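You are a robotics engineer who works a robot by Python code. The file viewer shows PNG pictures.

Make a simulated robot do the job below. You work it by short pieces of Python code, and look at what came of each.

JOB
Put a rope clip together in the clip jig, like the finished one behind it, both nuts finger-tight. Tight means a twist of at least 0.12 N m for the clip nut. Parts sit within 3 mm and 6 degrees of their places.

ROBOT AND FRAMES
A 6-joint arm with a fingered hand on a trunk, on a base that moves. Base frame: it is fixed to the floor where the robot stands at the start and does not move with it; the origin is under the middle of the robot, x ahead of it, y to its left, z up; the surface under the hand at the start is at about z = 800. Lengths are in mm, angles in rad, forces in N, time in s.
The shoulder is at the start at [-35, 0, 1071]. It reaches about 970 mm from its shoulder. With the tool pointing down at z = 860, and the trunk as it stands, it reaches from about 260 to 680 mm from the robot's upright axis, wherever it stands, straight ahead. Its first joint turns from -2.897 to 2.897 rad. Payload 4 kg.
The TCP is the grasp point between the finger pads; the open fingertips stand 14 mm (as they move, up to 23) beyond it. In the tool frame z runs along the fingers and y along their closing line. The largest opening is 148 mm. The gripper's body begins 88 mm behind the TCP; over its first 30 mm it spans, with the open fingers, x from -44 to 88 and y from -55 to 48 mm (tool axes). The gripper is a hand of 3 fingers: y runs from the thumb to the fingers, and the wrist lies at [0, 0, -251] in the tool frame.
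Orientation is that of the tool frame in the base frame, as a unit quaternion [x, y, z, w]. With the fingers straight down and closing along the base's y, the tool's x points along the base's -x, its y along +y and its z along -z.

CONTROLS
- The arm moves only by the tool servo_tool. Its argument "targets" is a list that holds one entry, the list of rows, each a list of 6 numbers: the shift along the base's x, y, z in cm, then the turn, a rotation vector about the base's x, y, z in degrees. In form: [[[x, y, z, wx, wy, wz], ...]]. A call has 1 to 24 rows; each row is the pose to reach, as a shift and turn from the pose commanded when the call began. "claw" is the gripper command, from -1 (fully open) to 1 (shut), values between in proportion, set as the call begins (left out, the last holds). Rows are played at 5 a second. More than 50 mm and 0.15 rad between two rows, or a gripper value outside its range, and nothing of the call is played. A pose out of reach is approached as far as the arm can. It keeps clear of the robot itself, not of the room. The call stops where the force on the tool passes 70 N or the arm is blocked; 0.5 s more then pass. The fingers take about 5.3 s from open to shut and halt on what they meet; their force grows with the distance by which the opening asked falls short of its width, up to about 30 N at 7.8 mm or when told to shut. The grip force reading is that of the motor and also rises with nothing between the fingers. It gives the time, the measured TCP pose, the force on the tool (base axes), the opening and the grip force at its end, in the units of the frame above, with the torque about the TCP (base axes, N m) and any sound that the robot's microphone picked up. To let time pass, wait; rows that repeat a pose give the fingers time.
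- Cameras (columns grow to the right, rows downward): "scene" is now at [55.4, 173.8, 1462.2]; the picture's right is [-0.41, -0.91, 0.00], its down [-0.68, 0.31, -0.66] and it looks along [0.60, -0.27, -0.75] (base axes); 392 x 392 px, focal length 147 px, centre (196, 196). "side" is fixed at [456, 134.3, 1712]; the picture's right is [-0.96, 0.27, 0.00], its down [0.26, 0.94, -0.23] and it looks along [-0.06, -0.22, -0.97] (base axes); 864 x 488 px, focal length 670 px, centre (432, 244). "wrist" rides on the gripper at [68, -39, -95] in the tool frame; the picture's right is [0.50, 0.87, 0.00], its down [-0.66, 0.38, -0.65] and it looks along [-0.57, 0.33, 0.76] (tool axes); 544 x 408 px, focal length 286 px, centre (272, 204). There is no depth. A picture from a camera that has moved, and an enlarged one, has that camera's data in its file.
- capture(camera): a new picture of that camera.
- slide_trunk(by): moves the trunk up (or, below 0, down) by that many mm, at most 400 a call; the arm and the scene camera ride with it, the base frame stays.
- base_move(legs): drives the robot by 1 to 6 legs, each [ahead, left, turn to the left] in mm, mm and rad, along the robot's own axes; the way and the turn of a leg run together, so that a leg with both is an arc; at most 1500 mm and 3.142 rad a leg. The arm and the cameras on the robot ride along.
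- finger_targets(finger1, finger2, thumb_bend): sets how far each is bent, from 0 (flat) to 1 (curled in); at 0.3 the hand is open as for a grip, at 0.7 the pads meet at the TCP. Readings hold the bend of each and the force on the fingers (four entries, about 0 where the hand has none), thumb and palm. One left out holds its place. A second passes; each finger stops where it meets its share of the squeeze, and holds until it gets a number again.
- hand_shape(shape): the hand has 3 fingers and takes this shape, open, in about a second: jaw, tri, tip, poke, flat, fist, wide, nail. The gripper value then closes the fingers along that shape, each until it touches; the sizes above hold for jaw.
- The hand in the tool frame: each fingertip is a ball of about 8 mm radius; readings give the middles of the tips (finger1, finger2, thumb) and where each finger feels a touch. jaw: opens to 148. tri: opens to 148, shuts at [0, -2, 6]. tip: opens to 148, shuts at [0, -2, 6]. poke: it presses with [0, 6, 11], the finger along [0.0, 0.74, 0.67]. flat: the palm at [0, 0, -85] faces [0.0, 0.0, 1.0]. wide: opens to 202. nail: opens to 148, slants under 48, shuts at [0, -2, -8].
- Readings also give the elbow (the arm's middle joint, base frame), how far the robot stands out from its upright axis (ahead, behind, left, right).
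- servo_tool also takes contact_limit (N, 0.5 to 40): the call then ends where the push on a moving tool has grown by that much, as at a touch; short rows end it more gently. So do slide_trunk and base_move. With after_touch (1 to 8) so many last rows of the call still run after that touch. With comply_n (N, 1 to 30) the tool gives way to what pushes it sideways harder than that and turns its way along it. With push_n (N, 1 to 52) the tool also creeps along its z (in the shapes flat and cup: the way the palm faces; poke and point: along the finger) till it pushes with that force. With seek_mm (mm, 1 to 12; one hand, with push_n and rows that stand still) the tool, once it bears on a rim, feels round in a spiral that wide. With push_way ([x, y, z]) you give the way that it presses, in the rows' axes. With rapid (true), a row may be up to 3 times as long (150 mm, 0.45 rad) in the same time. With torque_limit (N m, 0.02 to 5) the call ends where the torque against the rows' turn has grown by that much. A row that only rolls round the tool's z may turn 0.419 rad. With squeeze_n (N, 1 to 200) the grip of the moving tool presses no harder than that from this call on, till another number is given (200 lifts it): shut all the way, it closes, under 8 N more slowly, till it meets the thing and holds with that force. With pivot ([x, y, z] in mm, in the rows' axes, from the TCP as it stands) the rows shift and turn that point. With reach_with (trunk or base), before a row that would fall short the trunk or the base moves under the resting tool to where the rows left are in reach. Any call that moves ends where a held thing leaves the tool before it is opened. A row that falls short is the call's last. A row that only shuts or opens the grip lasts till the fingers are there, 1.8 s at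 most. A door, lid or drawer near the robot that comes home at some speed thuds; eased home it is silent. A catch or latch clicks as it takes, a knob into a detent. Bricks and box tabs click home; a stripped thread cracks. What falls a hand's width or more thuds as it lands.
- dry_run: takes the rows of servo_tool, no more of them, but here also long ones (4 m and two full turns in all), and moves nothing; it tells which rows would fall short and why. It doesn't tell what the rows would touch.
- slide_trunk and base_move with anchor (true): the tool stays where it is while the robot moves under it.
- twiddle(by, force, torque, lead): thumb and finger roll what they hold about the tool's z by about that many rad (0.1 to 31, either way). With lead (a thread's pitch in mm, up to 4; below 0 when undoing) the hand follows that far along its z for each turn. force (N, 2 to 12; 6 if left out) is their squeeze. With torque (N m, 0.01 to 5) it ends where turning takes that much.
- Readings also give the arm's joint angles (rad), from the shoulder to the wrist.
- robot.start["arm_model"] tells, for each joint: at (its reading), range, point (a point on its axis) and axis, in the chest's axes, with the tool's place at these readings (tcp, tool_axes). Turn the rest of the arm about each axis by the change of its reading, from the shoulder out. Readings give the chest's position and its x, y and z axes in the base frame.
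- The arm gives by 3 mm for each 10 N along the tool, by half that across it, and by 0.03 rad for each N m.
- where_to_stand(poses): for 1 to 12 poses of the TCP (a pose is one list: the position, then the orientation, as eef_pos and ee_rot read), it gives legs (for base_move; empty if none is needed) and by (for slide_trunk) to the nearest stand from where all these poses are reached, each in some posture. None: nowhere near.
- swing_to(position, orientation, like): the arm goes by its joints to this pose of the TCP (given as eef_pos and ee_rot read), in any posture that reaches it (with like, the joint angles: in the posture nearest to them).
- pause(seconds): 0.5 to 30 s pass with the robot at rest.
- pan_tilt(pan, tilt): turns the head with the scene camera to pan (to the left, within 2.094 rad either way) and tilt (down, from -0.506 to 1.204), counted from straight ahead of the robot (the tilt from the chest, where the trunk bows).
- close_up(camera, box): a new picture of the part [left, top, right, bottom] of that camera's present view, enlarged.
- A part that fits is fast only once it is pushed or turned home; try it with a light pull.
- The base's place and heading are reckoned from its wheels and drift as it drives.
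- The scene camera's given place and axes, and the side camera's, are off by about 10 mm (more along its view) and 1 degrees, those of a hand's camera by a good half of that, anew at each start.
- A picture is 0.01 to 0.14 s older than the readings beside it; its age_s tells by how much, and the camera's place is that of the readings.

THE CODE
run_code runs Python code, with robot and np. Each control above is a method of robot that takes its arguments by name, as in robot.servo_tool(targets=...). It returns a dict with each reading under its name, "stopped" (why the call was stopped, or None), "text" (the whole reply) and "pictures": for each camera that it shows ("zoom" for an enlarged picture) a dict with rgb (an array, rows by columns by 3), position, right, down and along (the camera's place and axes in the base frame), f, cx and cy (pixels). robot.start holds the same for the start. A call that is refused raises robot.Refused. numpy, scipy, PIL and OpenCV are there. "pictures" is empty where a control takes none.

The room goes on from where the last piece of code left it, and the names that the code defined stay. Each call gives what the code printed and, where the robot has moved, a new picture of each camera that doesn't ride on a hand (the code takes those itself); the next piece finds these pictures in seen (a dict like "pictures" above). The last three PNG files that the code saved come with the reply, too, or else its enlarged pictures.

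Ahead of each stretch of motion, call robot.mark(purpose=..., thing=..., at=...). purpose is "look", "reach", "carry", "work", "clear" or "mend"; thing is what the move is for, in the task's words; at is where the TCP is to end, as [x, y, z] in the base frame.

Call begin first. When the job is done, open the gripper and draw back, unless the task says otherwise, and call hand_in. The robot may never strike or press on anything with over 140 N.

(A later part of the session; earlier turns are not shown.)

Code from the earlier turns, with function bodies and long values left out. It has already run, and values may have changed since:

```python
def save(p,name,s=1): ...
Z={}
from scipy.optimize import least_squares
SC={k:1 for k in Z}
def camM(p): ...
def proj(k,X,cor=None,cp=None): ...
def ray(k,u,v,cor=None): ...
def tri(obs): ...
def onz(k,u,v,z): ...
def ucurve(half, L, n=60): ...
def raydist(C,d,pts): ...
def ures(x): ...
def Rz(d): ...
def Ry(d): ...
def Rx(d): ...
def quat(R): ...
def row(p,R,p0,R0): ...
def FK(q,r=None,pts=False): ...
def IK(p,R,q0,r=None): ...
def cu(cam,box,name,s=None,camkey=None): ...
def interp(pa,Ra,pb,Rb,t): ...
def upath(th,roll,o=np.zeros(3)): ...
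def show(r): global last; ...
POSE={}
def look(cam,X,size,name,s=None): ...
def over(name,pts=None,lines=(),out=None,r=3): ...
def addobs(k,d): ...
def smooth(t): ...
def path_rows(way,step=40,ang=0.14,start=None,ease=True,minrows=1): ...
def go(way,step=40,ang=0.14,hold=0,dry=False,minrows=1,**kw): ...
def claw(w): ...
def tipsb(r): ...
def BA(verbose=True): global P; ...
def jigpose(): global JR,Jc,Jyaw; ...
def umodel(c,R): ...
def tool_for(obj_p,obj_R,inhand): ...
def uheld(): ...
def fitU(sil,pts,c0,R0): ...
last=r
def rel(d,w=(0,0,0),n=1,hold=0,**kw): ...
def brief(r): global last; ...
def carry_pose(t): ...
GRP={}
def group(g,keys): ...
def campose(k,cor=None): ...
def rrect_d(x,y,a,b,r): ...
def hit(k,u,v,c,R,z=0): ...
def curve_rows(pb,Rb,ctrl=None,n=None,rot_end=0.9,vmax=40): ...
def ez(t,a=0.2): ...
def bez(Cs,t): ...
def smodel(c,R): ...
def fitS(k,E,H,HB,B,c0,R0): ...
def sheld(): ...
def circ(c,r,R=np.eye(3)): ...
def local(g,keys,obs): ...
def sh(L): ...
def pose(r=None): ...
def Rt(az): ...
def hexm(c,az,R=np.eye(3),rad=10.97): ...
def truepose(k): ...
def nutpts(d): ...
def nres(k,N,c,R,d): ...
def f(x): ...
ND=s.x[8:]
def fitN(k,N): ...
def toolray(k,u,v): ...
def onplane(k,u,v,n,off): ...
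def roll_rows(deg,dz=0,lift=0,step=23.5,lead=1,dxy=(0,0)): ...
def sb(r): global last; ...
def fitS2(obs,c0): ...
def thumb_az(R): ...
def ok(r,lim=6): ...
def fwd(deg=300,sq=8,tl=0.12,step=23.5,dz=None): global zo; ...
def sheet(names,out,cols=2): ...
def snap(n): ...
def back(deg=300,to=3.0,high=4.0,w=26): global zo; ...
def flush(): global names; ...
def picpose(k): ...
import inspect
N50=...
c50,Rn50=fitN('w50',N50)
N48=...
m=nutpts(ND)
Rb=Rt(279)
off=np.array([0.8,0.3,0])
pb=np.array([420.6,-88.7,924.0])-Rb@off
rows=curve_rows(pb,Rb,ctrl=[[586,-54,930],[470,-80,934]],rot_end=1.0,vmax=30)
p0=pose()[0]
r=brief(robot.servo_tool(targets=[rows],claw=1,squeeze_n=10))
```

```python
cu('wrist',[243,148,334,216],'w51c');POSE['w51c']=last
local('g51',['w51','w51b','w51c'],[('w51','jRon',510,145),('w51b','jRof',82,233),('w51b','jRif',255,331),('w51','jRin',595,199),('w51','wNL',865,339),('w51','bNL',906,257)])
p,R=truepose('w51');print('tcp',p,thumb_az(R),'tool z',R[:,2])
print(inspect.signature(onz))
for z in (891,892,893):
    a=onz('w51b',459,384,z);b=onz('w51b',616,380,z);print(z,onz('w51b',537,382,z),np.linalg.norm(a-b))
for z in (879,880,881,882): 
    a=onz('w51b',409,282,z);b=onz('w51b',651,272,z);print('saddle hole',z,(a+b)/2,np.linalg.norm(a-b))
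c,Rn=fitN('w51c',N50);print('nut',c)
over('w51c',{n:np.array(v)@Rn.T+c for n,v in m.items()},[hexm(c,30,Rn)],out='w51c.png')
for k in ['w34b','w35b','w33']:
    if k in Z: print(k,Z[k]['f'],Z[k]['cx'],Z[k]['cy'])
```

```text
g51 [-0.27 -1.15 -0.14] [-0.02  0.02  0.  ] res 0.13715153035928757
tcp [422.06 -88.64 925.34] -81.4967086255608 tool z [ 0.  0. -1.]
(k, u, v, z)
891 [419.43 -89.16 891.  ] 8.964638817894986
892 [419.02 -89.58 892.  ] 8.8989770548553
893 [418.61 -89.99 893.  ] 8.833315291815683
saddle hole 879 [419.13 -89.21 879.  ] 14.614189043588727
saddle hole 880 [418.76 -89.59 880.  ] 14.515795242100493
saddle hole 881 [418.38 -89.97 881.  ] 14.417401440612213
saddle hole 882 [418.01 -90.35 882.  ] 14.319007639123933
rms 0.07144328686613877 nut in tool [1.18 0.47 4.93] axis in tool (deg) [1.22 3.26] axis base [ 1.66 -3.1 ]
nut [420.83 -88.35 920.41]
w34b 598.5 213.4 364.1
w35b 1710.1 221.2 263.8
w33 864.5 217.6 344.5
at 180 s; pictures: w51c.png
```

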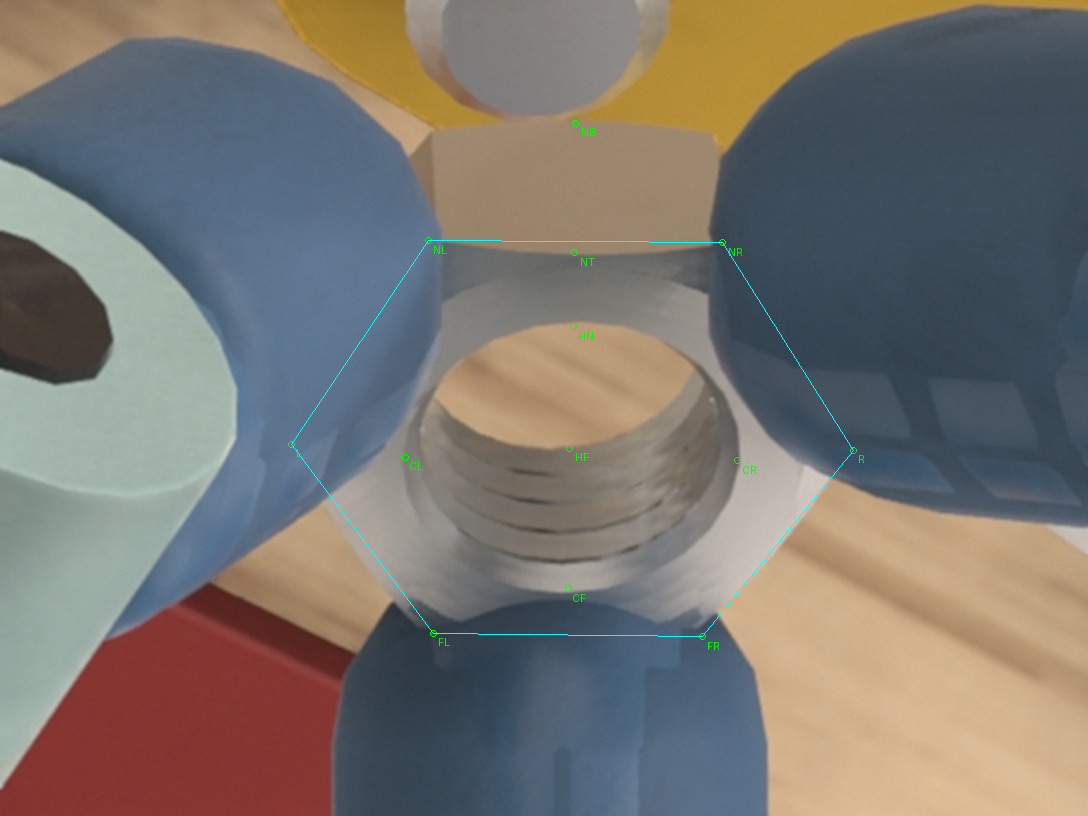

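```python
robot.mark(purpose='carry',thing='second clip nut',at=[420.5,-88.5,904])
dx,dy=-0.15,-0.1
rows=[[dx*.5,dy*.5,-0.35,0,0,0]]+[[dx,dy,-z/10,0,0,0] for z in (8,12.5,16,18.5,20,21.2,22.2,23.2,24.2,25.2,26.2)]
r=brief(robot.servo_tool(targets=[rows],claw=1,squeeze_n=10,contact_limit=2.5));print(r['gripper_width'])
cu('wrist',[243,148,334,216],'w52c');POSE['w52c']=last
cu('wrist',[150,50,410,245],'w52');POSE['w52']=last
over('w52',{k:P[k] for k in P if k[0] in 'jwb'},out='w52.png');print(picpose('w52')[0])
```

```text
181.8 stopped in row 9: the force on the tool changed by as much as was asked; the commanded pose now lies on the row's line, as far along as the tool got [420.5, -90.1, 907.6] F [0.5, -1.0, 1.3] T [-0.02, -0.04, 0.0] grip 10.3 [8.8, 8.9, 0.0, 0.0, 9.2, 0.0] [[12.9, 7.5, 5.8], [-13.1, 6.8, 6.3], [-0.2, -15.3, 5.3]] [[9.3, 3.8, 4.4], [-8.4, 5.8, 4.9], [0.8, -10.0, 5.2]]
16.5
[421.57 -88.98 905.93]
at 182 s; pictures: scene, side, w52c.png, w52.png
```

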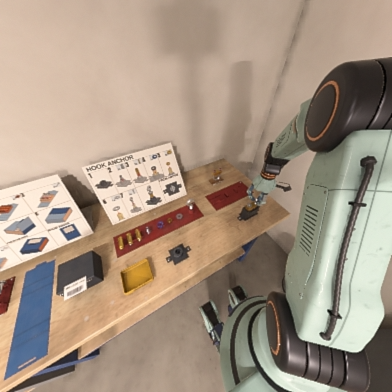

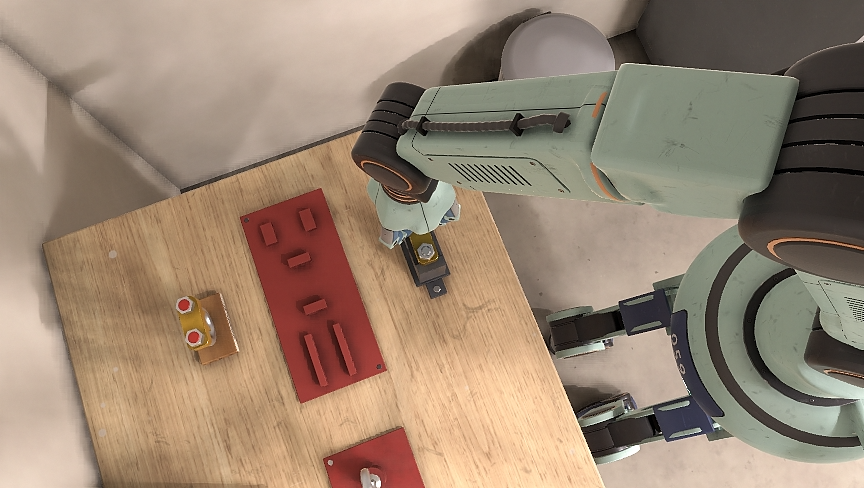

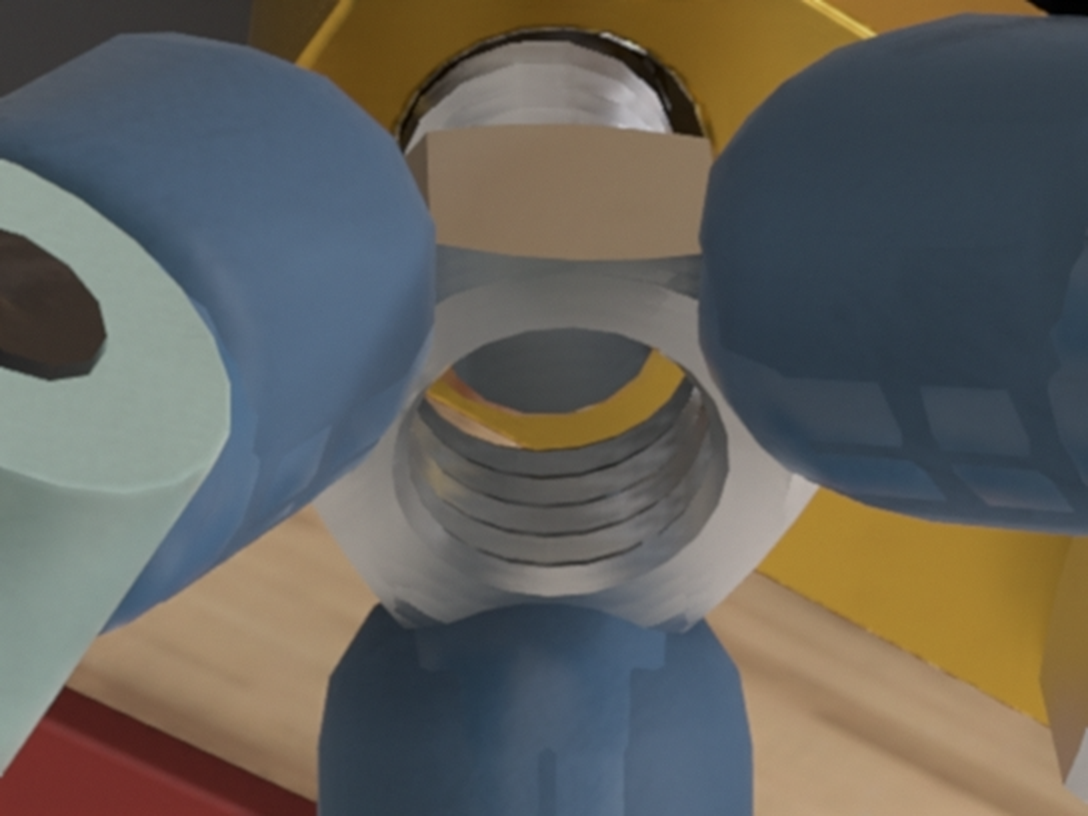

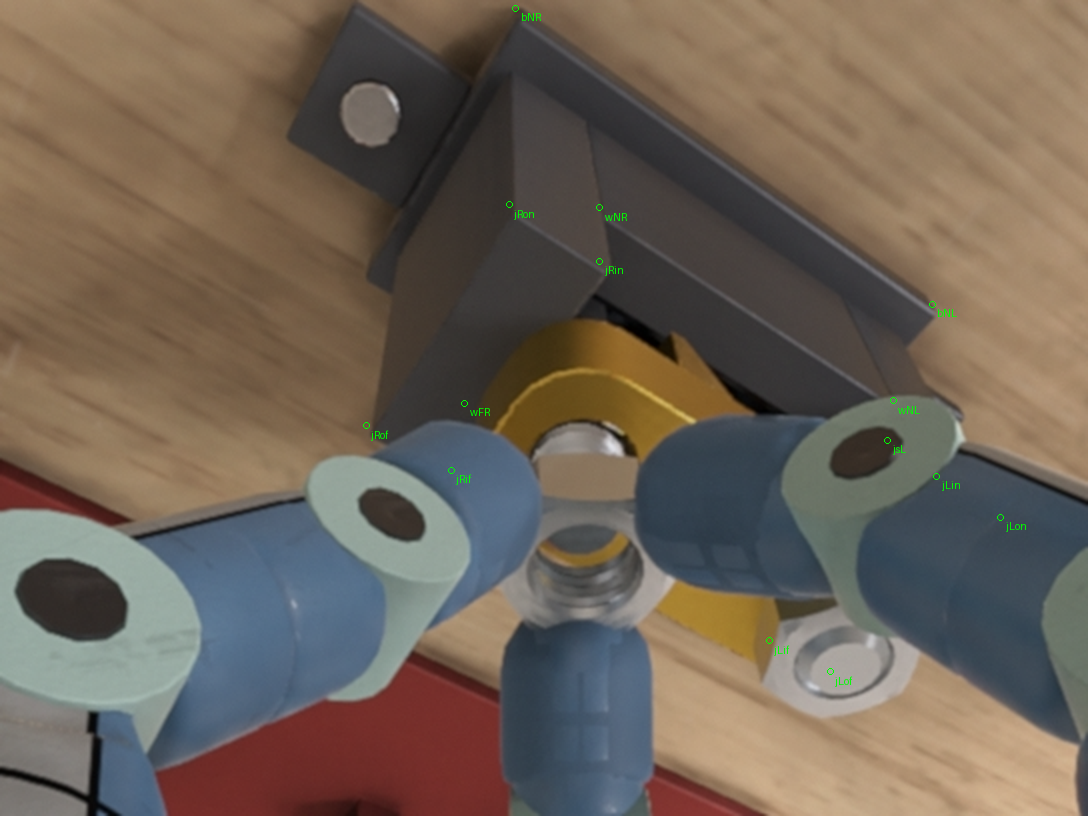

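```python
local('g52',['w52','w52c'],[('w52','jRon',515,215),('w52','jRof',372,434),('w52','jRin',607,273),('w52','bNL',936,313),('w52','bNR',521,22)])
p,R=truepose('w52');print('tcp',p,thumb_az(R))
N52=dict(NT=(567,260),NB=(568,125),HN=(565,328),HF=(552,450),CL=(395,458),CR=(729,455),CF=(560,595),NL=(423,243),NR=(712,252))
c,Rn=fitN('w52c',N52);print('nut top',c,'bottom',c+Rn@[0,0,ND[1]-ND[0]])
for z in (890,891,892):
    pts=np.array([onz('w52c',u,v,z) for u,v in [(452,368),(485,398),(530,413),(572,412),(620,391),(652,348)]])
    s=least_squares(lambda x:np.linalg.norm(pts[:,:2]-x,axis=1)-4.47,[419,-89]);print(z,s.x,s.fun.round(2))
for z in (879,880,881):
    pts=np.array([onz('w52c',u,v,z) for u,v in [(391,135),(430,72),(490,35),(555,24),(620,35),(680,75),(710,135)]])
    s=least_squares(lambda x:np.linalg.norm(pts[:,:2]-x[:2],axis=1)-x[2],[419,-89,7]);print('hole',z,s.x)
```

```text
g52 [-0.45 -1.12 -0.01] [-0.13  0.06 -0.  ] res 0.1554721005686215
tcp [421.02 -90.33 905.74] -81.57686101827755
rms 0.06550798840654813 nut in tool [1.01 0.09 4.62] axis in tool (deg) [2.08 3.68] axis base [ 2.72 -3.3 ]
nut top [419.99 -90.39 901.12] bottom [419.59 -89.9  892.64]
890 [421.35 -89.07] [ 0.05 -0.03 -0.03  0.01  0.03 -0.  ]
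891 [420.82 -89.59] [ 0.03 -0.03 -0.03  0.02  0.03 -0.02]
892 [420.29 -90.12] [ 0.01 -0.04 -0.02  0.03  0.03 -0.04]
hole 879 [420.3  -89.26   7.19]
hole 880 [419.85 -89.71   7.14]
hole 881 [419.41 -90.16   7.08]
at 182 s; pictures: none, as the robot has not moved
```

```python
robot.mark(purpose='work',thing='second clip nut',at=[420.7,-89.5,905])
angs=[0,0,5,15,30]+list(range(48,283,18))+[294]
rows=[[0.03*min(1,i/3),0.04*min(1,i/3),0,0,0,-a] for i,a in enumerate(angs)]
print(len(rows),angs)
r=robot.servo_tool(targets=[rows],claw=1,squeeze_n=10,push_n=3,torque_limit=0.15);brief(r);print(r['text'])
cu('wrist',[243,148,334,216],'w53c');POSE['w53c']=last
cu('wrist',[150,50,410,245],'w53');POSE['w53']=last
over('w53',{k:P[k] for k in P if k[0] in 'jwb'},out='w53.png');print(picpose('w53')[0])
```

```text
20 [0, 0, 5, 15, 30, 48, 66, 84, 102, 120, 138, 156, 174, 192, 210, 228, 246, 264, 282, 294]
186.3 None [421.3, -89.7, 906.0] F [0.2, 0.0, 3.3] T [0.0, 0.02, 0.01] grip 9.9 [8.9, 8.9, 0.1, 0.1, 9.1, 0.0] [[12.9, 7.5, 5.8], [-13.1, 6.8, 6.3], [-0.2, -15.3, 5.3]] [[8.9, 6.1, 4.6], [-8.1, 3.2, 6.0], [0.5, -9.2, 5.2]]
clock: 186.3
eef_pos: [421.3, -89.7, 906.0]
ee_rot: [-0.606, 0.796, -0.001, -0.001]
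ft_force: [0.2, 0.0, 3.3]
torque: [0.0, 0.02, 0.01]
gripper_width: 16.5
grip_force: 9.9
shape: tip
bend: [0.67, 0.66, 0.65]
finger forces: [8.9, 8.9, 0.1, 0.1, 9.1, 0.0]
fingertips: [[12.9, 7.5, 5.8], [-13.1, 6.8, 6.3], [-0.2, -15.3, 5.3]]
touch: [[8.9, 6.1, 4.6], [-8.1, 3.2, 6.0], [0.5, -9.2, 5.2]]
joint angles: [0.616, 0.354, 0.0, 1.894, 0.14, 0.757, 2.705]
elbow: [218.3, 77.5, 1382.0]
joints allow a turn about the tool's z of: [0.175, -5.585]
trunk travel left (down, up): [-223.0, 93.0]
robot x, y, heading: [58.7, 176.9, 0.006]
stands out: [420.0, 303.0, 357.0, 370.0]
chest position: [-2.7, 176.2, 1076.5]
chest axes: [[0.9856, 0.0032, -0.1693], [-0.0033, 1.0, -0.0001], [0.1693, 0.0007, 0.9856]]
head pan, tilt: [-0.422, 0.848]
[421.09 -88.23 904.94]
at 186 s; pictures: scene, side, w53c.png, w53.png
```

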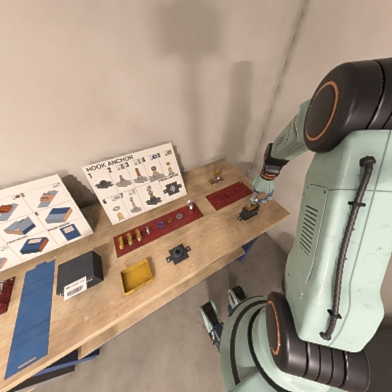

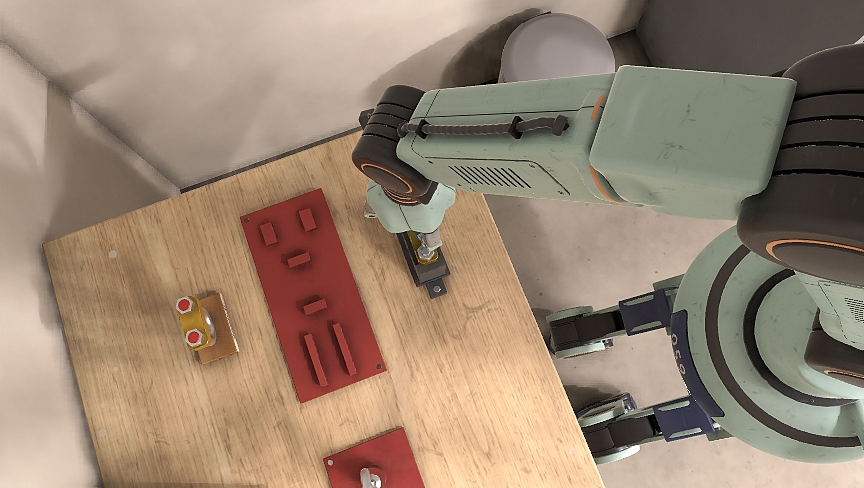

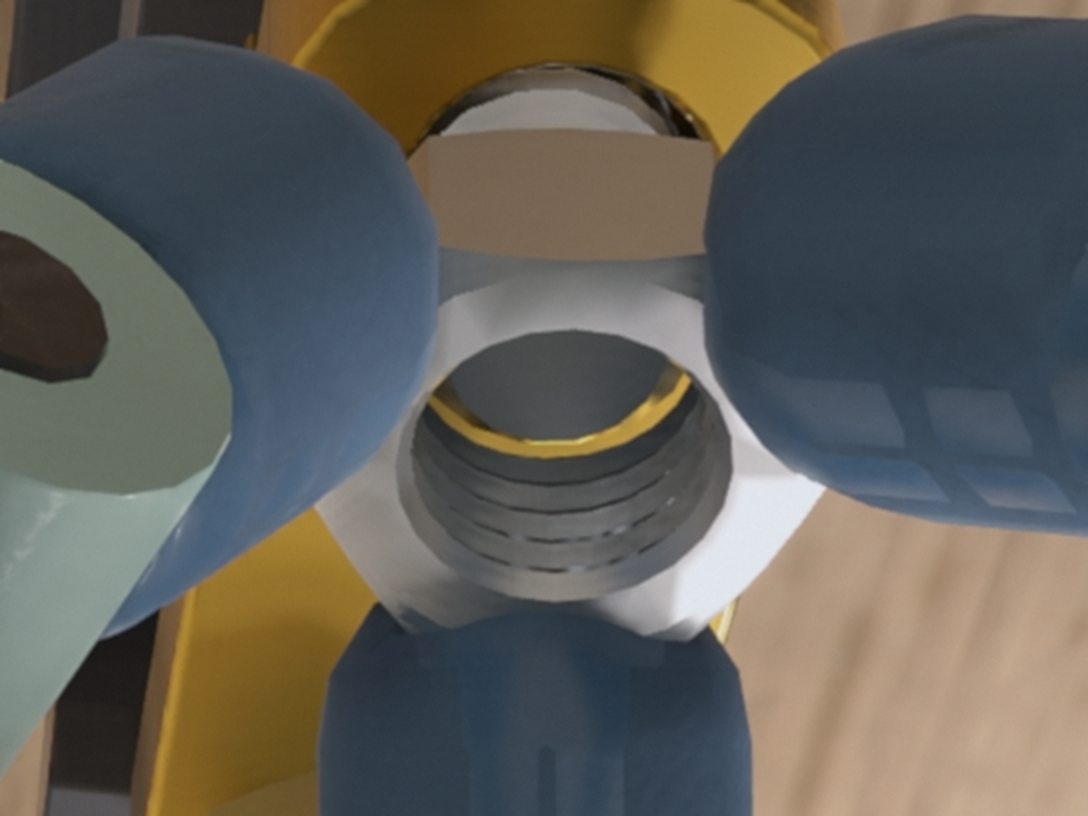

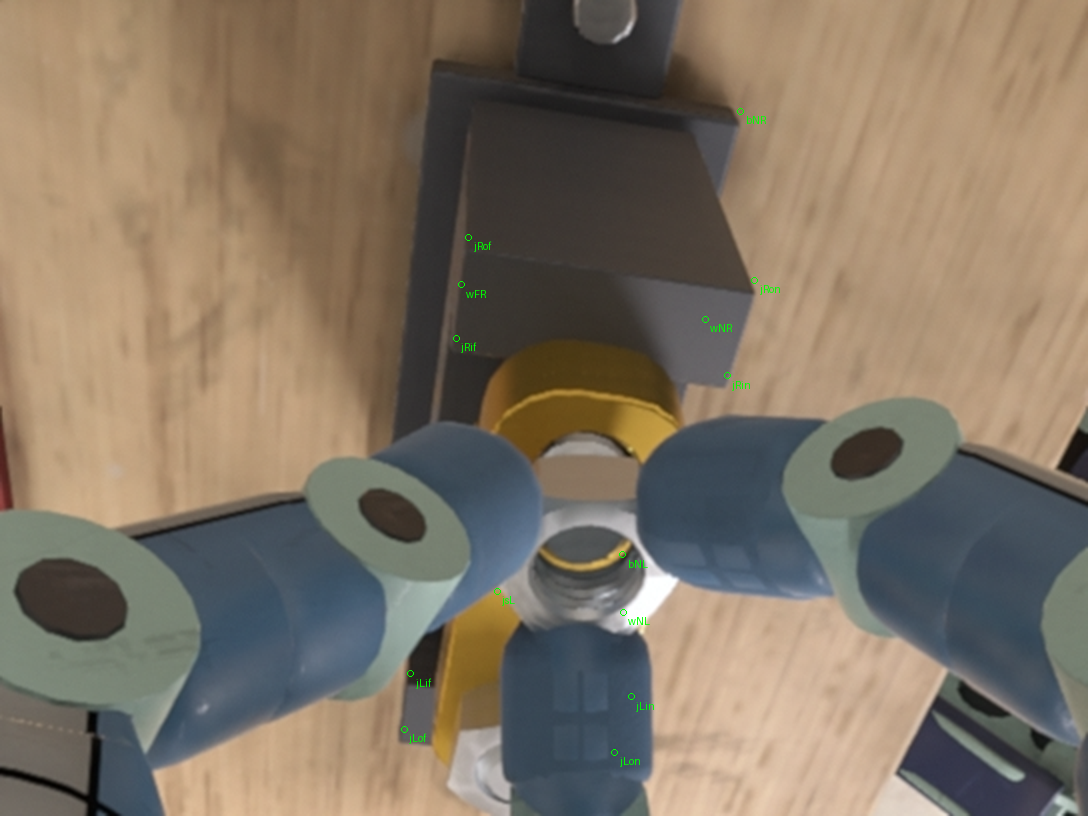

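```python
rows=[[0,0,0.15,0,0,0],[0,0,0.3,0,0,0],[0,0,0.3,0,0,0],[0,0,0.3,0,0,0]]
r=brief(robot.servo_tool(targets=[rows],claw=1,squeeze_n=10));print(r['gripper_width'],r['ft_force'])
cu('wrist',[243,148,334,216],'w54c');POSE['w54c']=last;print(picpose('w54c')[0])
```

```text
187.3 None [421.1, -87.7, 907.2] F [-0.35, -0.03, -1.08] T [-0.02, -0.01, 0.0] grip 9.3 [8.6, 8.5, 0.0, 0.0, 8.3, 0.0] [[12.9, 7.5, 5.8], [-13.1, 6.8, 6.3], [-0.2, -15.3, 5.3]] [[7.8, 5.2, 5.3], [-7.7, 4.9, 6.1], [-0.3, -9.1, 4.5]]
16.3 [-0.5, 0.6, -0.9]
[421.07 -87.97 905.09]
at 187 s; pictures: scene, side, w54c.png
```

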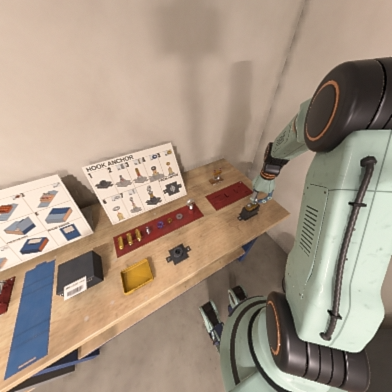

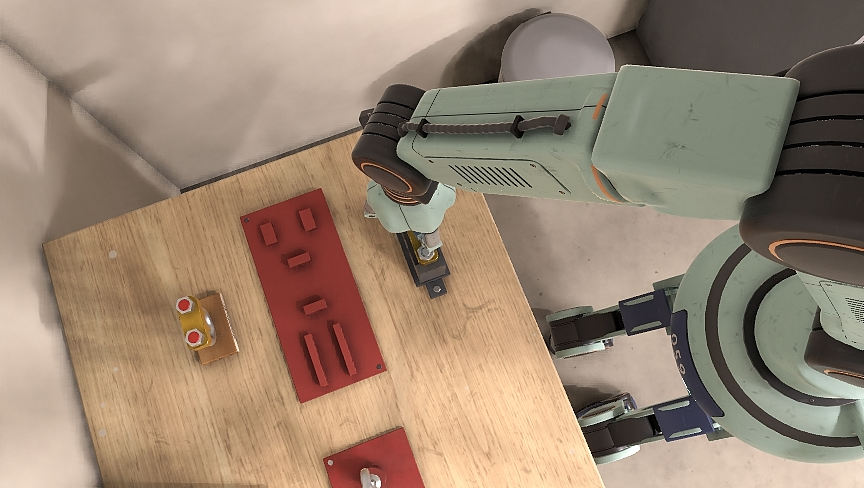

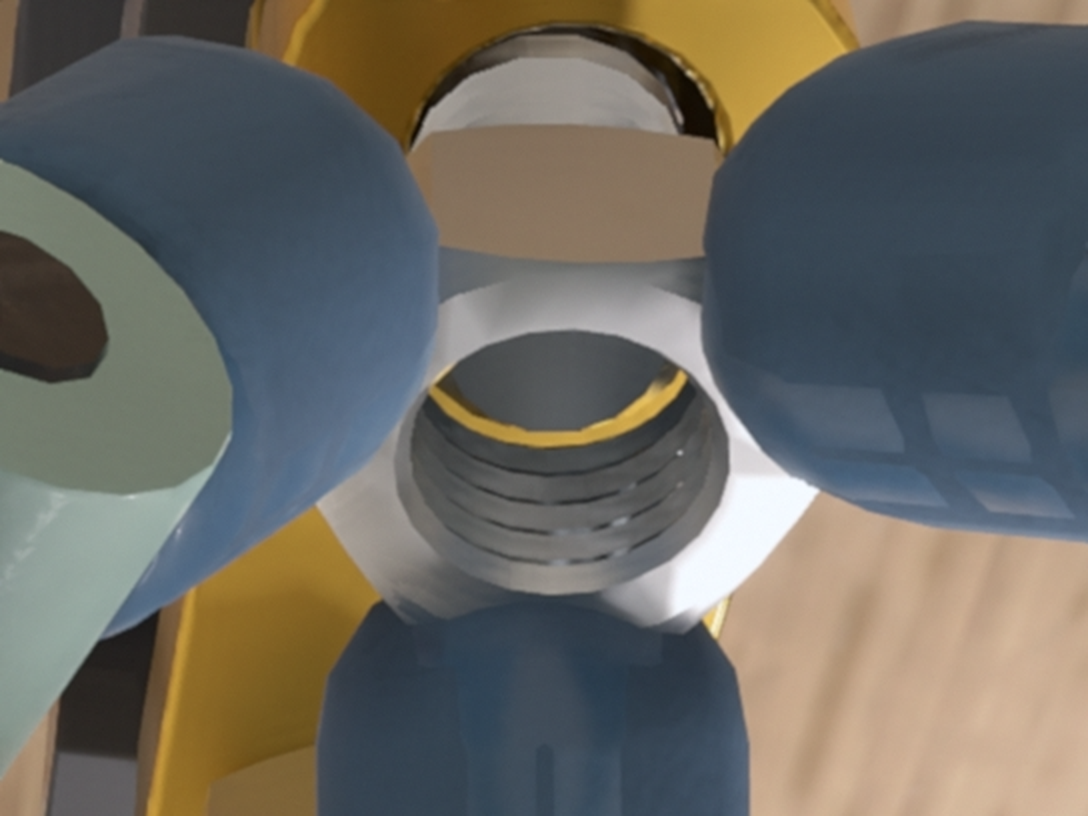

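```python
local('g53',['w53','w53c'],[('w53','jRon',754,292),('w53','jRof',465,249),('w53','jRin',726,388),('w53','jRif',453,350),('w53','bNR',739,124),('w53','jLof',399,742)])
print('tcp',truepose('w53')[0])
r=sb(robot.servo_tool(targets=[[[0,0,-0.2,0,0,0]]],claw=1,squeeze_n=10))
zo=truepose('w53')[0][2]+2.2-897.3;print('zo',zo)
names=[]
r=back(300,to=5.3,high=zo,w=26);snap('a1');POSE['a1']=last
flush()
```

```text
g53 [-0.12 -0.6  -1.3 ] [-0.16 -0.04  0.1 ] res 0.1623043908532363
tcp [420.9  -89.13 903.41]
187.9  [421.2, -88.4, 905.5] F [-0.1, -0.7, 0.5] T [0.0, 0.05, 0.01] w 16.3 [9.3, 8.5, 8.8] q6 2.702 []
zo 8.307763023099028
192.0  [420.5, -89.5, 901.0] F [-0.9, -0.3, 0.5] T [0.0, 0.0, 0.01] w 25.6 [0.0, 0.1, 0.0] q6 -2.545 []
at 192 s; pictures: scene, side, sheet.png
```

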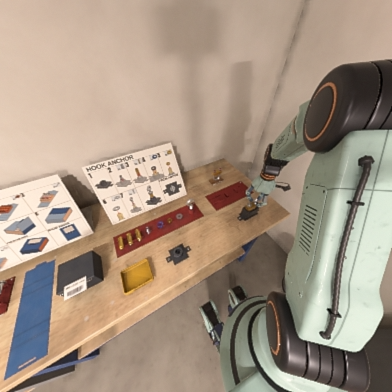

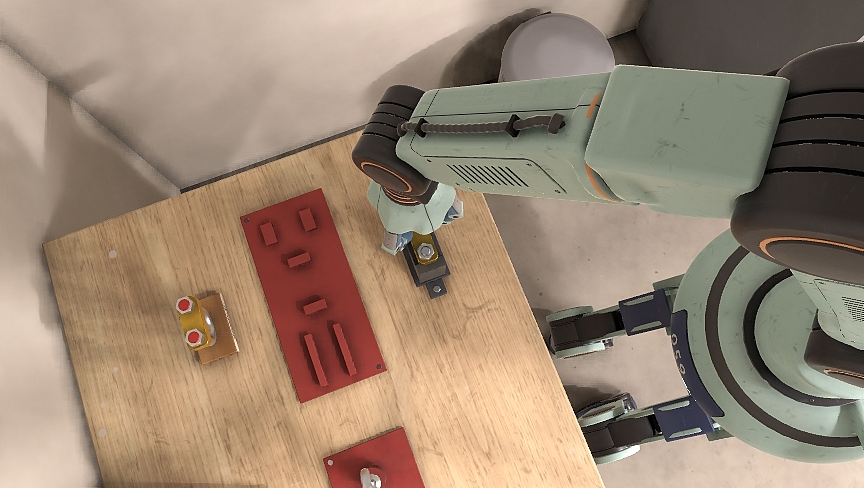

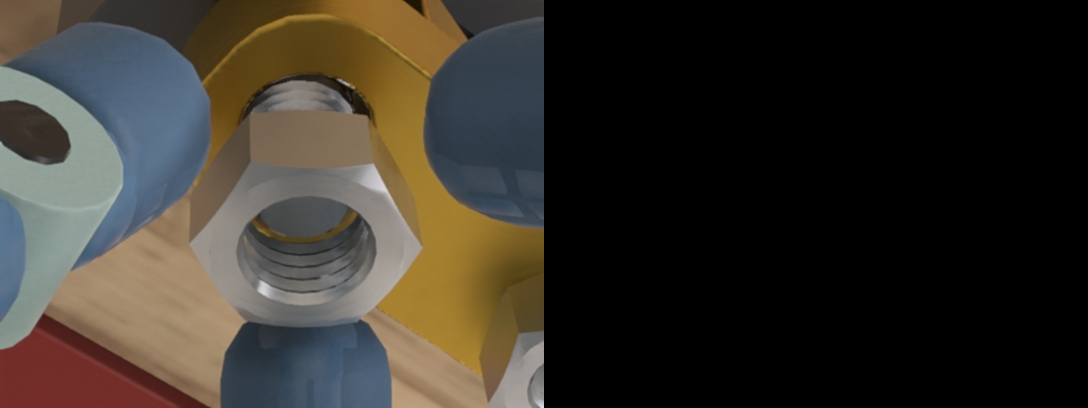

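```python
Na={k:(2*u,2*v) for k,(u,v) in dict(L=(190,242),R=(423,248),NL=(250,162),NR=(372,164),NT=(311,169),NB=(310,111),HN=(308,196),HF=(303,242),CL=(236,250),CR=(377,250),CF=(306,305)).items()}
print(SC['a1']);c,Rn=fitN('a1',Na);print(c,picpose('a1')[0],last['fingertips'])
cu('wrist',[150,50,410,245],'w55');POSE['w55']=last
over('w55',{k:P[k] for k in P if k[0] in 'jwb'},out='w55.png')
```

```text
2
rms 0.06963259851275368 nut in tool [ 0.61 -0.9   0.62] axis in tool (deg) [1.77 1.39] axis base [ 2.15 -1.2 ]
[420.47 -89.94 899.67] [420.83 -88.92 900.3 ] [[17.5, 9.4, 5.8], [-18.4, 10.3, 6.2], [-0.5, -20.7, 6.4]]
at 192 s; pictures: w55.png
```

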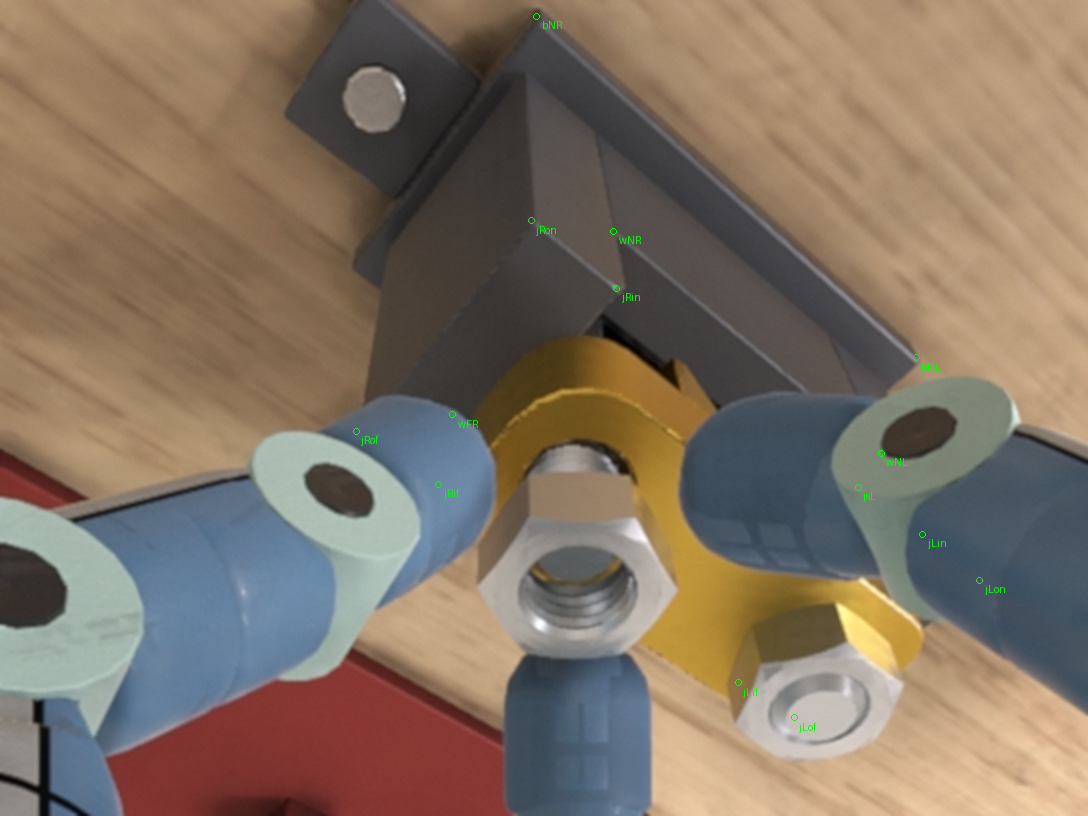

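```python
robot.mark(purpose='work',thing='second clip nut',at=[420.7,-89.5,900])
tot=294
for k,to in ((2,4.0),(3,3.2),(4,3.0)):
    r=fwd(300);snap('f%d'%k)
    if not ok(r): break
    tot+=300
    r=back(300,to=to,high=4.0);snap('b%d'%k);POSE['b%d'%k]=last
    if not ok(r): break
print(tot,zo);flush()
```

```text
196.1  [420.4, -87.8, 900.1] F [-1.2, 0.3, 0.6] T [0.0, 0.03, 0.02] w 17.0 [6.5, 7.5, 6.3] q6 2.698 []
    [[12.5, 7.1, 5.2], [-12.6, 7.1, 6.6], [0.3, -17.0, 5.6]] [[8.1, 4.9, 5.8], [-8.3, 4.0, 5.8], [0.2, -10.0, 5.1]] zo 3.84
200.1  [421.4, -87.2, 900.8] F [-0.9, 0.0, 0.0] T [0.0, -0.01, 0.01] w 25.9 [0.0, 0.0, 0.0] q6 -2.538 []
204.1  [420.6, -88.3, 898.4] F [-0.2, -0.1, 0.2] T [-0.03, 0.02, 0.01] w 16.2 [6.3, 6.6, 7.4] q6 2.697 []
    [[12.8, 7.2, 4.6], [-13.1, 7.7, 4.8], [0.1, -15.2, 5.4]] [[7.9, 5.1, 4.7], [-7.0, 4.5, 6.1], [0.1, -10.2, 5.1]] zo 2.54
208.2  [420.7, -88.3, 899.8] F [1.0, -0.7, -0.6] T [0.02, 0.01, -0.01] w 27.0 [0.1, 0.0, 0.0] q6 -2.548 []
212.2  [420.4, -88.9, 899.2] F [-0.6, -0.8, 0.4] T [0.0, 0.0, 0.03] w 15.3 [5.8, 6.4, 6.6] q6 2.702 []
    [[13.4, 7.0, 5.0], [-12.6, 8.5, 5.4], [0.1, -15.4, 5.8]] [[7.7, 4.9, 5.7], [-8.1, 4.5, 5.1], [-0.2, -9.8, 6.2]] zo 1.74
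216.3  [421.4, -87.8, 901.5] F [0.0, 1.0, -0.2] T [-0.01, -0.02, -0.01] w 25.9 [0.1, 0.0, 0.0] q6 -2.539 []
1194 3.0
at 216 s; pictures: scene, side, sheet.png
```

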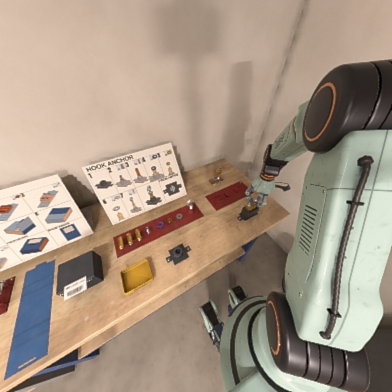

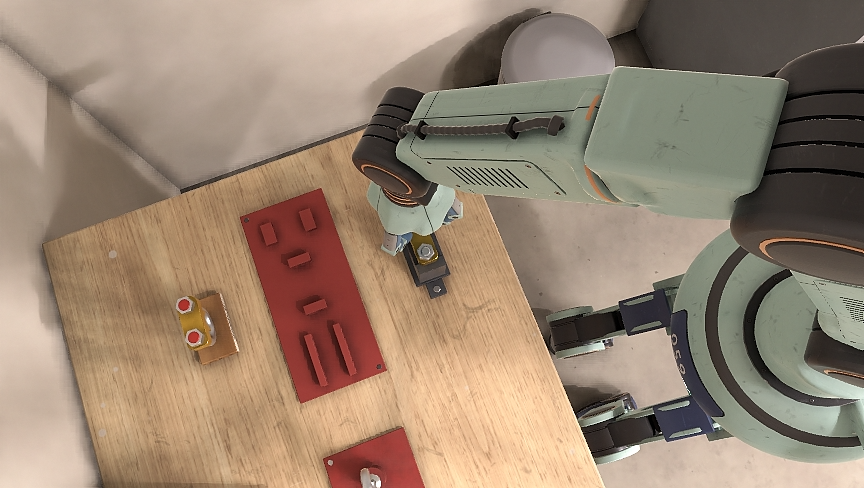

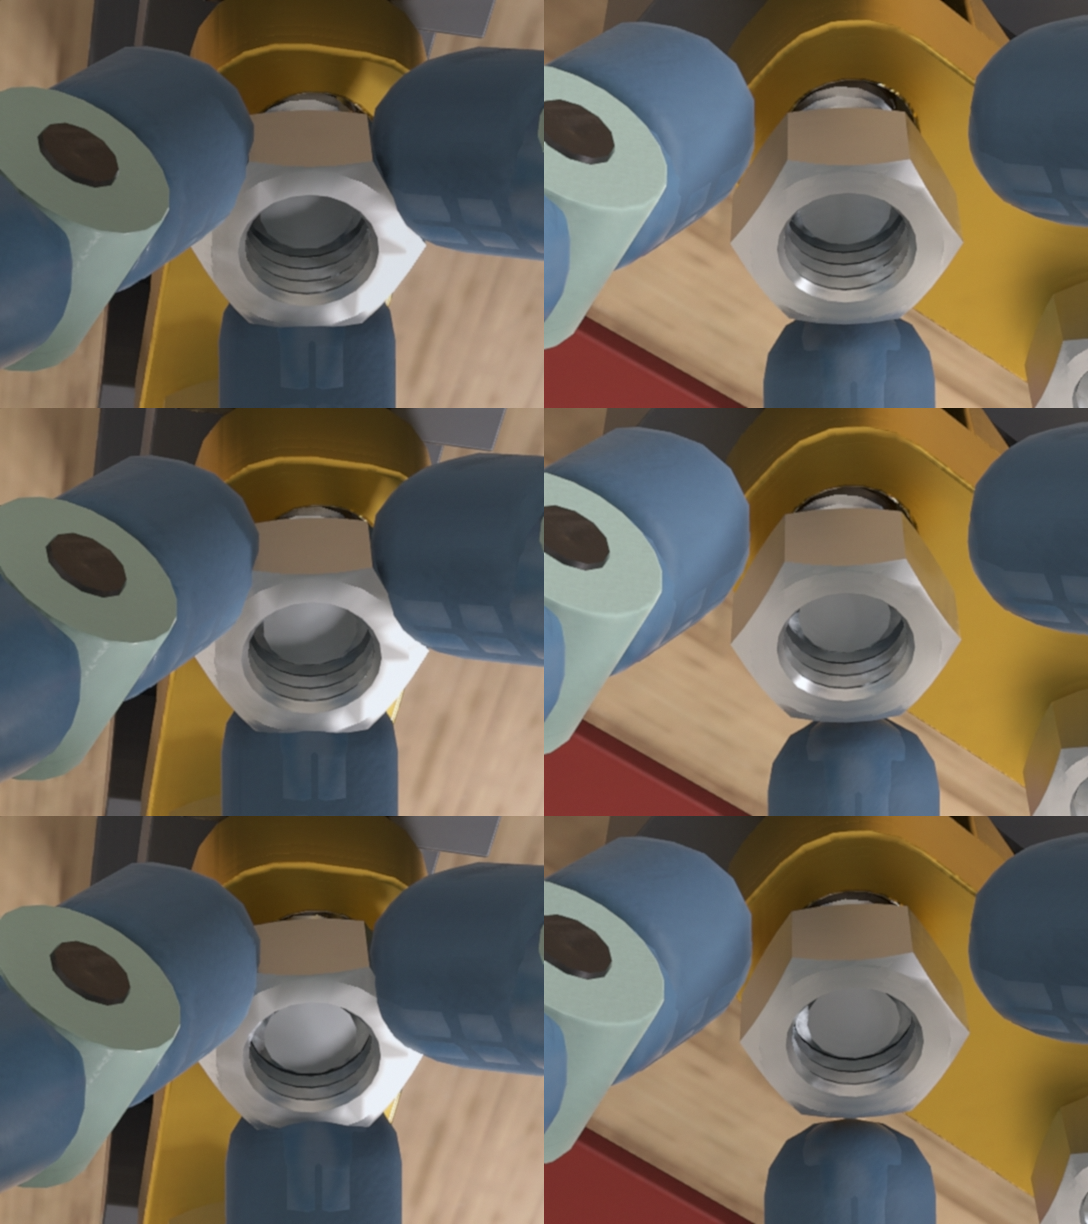

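```python
for k,to in ((5,2.4),(6,2.1)):
    r=fwd(300);snap('f%d'%k);POSE['f%d'%k]=last
    if not ok(r): break
    tot+=300
    if k==6: break
    r=back(300,to=to,high=4.0);snap('b%d'%k);POSE['b%d'%k]=last
    if not ok(r): break
print(tot,zo);flush()
```

```text
220.4  [421.9, -88.6, 898.7] F [-0.8, 0.8, 1.2] T [-0.02, 0.02, 0.03] w 16.3 [6.2, 6.6, 6.6] q6 2.691 []
    [[13.2, 7.8, 4.9], [-13.0, 7.8, 5.0], [-0.9, -15.3, 6.5]] [[8.3, 4.3, 4.2], [-7.9, 3.9, 5.5], [0.0, -9.5, 5.0]] zo 1.54
224.6  [421.8, -87.8, 900.2] F [0.2, 0.4, 0.2] T [0.02, 0.0, 0.0] w 26.8 [0.1, 0.1, 0.0] q6 -2.541 []
228.9  [419.8, -88.8, 898.4] F [0.8, 0.0, -0.3] T [0.02, 0.03, 0.0] w 17.2 [7.1, 7.0, 6.5] q6 2.7 []
    [[12.7, 7.9, 5.3], [-11.6, 8.2, 5.1], [0.2, -15.9, 5.0]] [[7.8, 6.1, 5.2], [-7.6, 4.6, 5.1], [0.0, -9.8, 5.2]] zo 0.94
1794 0.9416666666666667
at 229 s; pictures: scene, side, sheet.png
```

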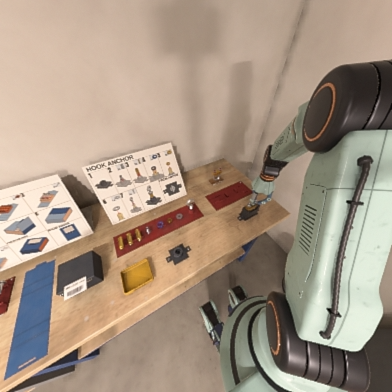

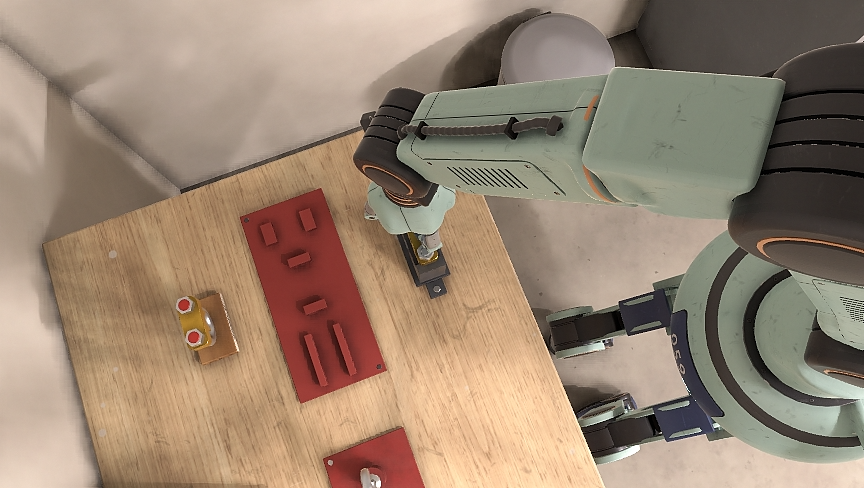

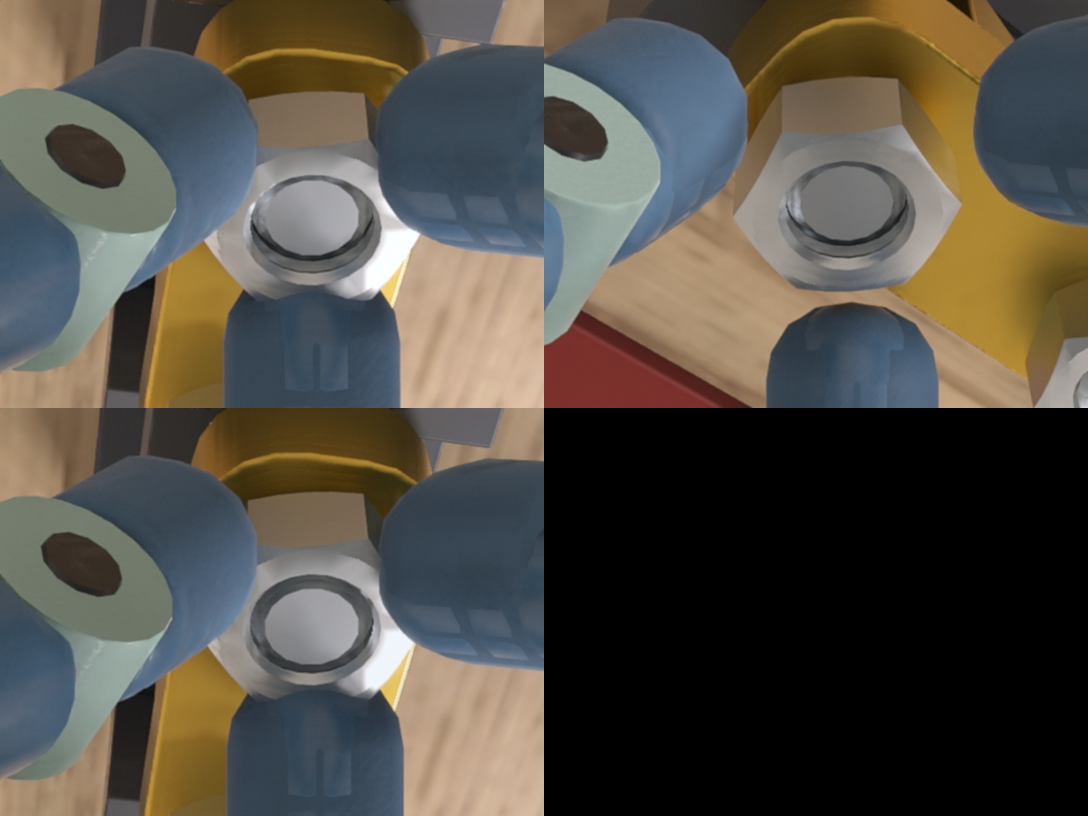

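```python
cu('wrist',[243,148,334,216],'w56c');POSE['w56c']=last
print([k for k in Z][-45:])
for k in ['w41','w42']:
    print(k,Z[k]['f'],Z[k]['cx'],Z[k]['cy'],picpose(k)[0],thumb_az(picpose(k)[1]))
```

```text
['w39', 'c39', 's39', 'w40', 'w40b', 'c40', 'w41', 'w42', 'c42', 'k0', 'k1', 'b0', 'f0', 'b1', 'f1', 'c43', 'a0', 'a1', 'c44', 'w45', 'c45', 's46', 'w47', 'w48', 'w49', 'w50', 'w51', 'w51b', 'w51c', 'w52c', 'w52', 'w53c', 'w53', 'w54c', 'w55', 'f2', 'b2', 'f3', 'b3', 'f4', 'b4', 'f5', 'b5', 'f6', 'w56c']
w41 486.3 258.4 312.8 [417.2  -45.35 901.28] -75.24302882645524
w42 486.3 258.4 312.8 [415.75 -47.92 896.05] -75.43916668736411
at 229 s; pictures: w56c.png
```

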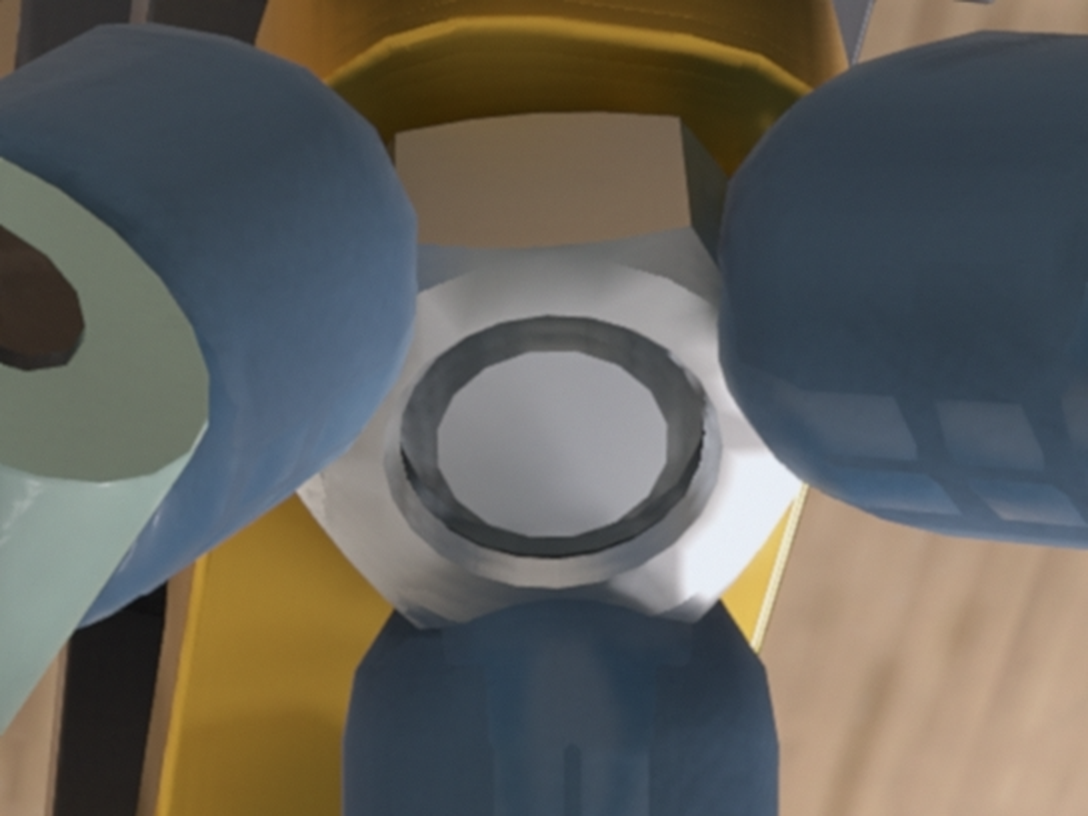

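```python
def back2(deg,to,w=26,high=4.0,end=2.6):
    """open, rise clear of the saddle, wind back, sink again once the turn is over"""
    global zo
    rows=roll_rows(-(deg-10),lead=0);n=len(rows);z1=max(zo,2.2)
    for i,x in enumerate(rows): x[2]=(min(high,z1+0.7*(i+1),end+0.7*(n-i))-zo)/10;x[5]+=5
    rows=[[0]*6,[0,0,(z1-zo)/10,0,0,5]]+rows+[[0,0,(end-zo)/10,0,0,deg],[0,0,(to-zo)/10,0,0,deg]]
    r=sb(robot.servo_tool(targets=[rows],claw=claw(w),contact_limit=6));zo=to;return r
r=back2(300,1.2);snap('b6')
if ok(r):
    r=fwd(300,sq=9,dz=-1.1);snap('f7')
    if ok(r): tot+=300
print(tot,zo);flush()
```

```text
233.6  [419.4, -88.6, 898.4] F [1.2, -0.1, 0.3] T [-0.03, 0.01, 0.05] w 26.7 [0.0, 0.0, 0.1] q6 -2.545 []
237.9  [420.8, -89.2, 897.6] F [0.3, 0.0, -0.8] T [-0.02, 0.02, 0.01] w 17.0 [7.8, 7.0, 6.7] q6 2.697 []
    [[13.0, 8.0, 4.8], [-13.1, 8.6, 4.7], [-0.5, -16.1, 5.4]] [[7.0, 4.7, 5.6], [-9.2, 5.0, 4.4], [0.7, -10.5, 4.8]] zo 0.1
2094 0.09999999999999987
at 238 s; pictures: scene, side, sheet.png
```

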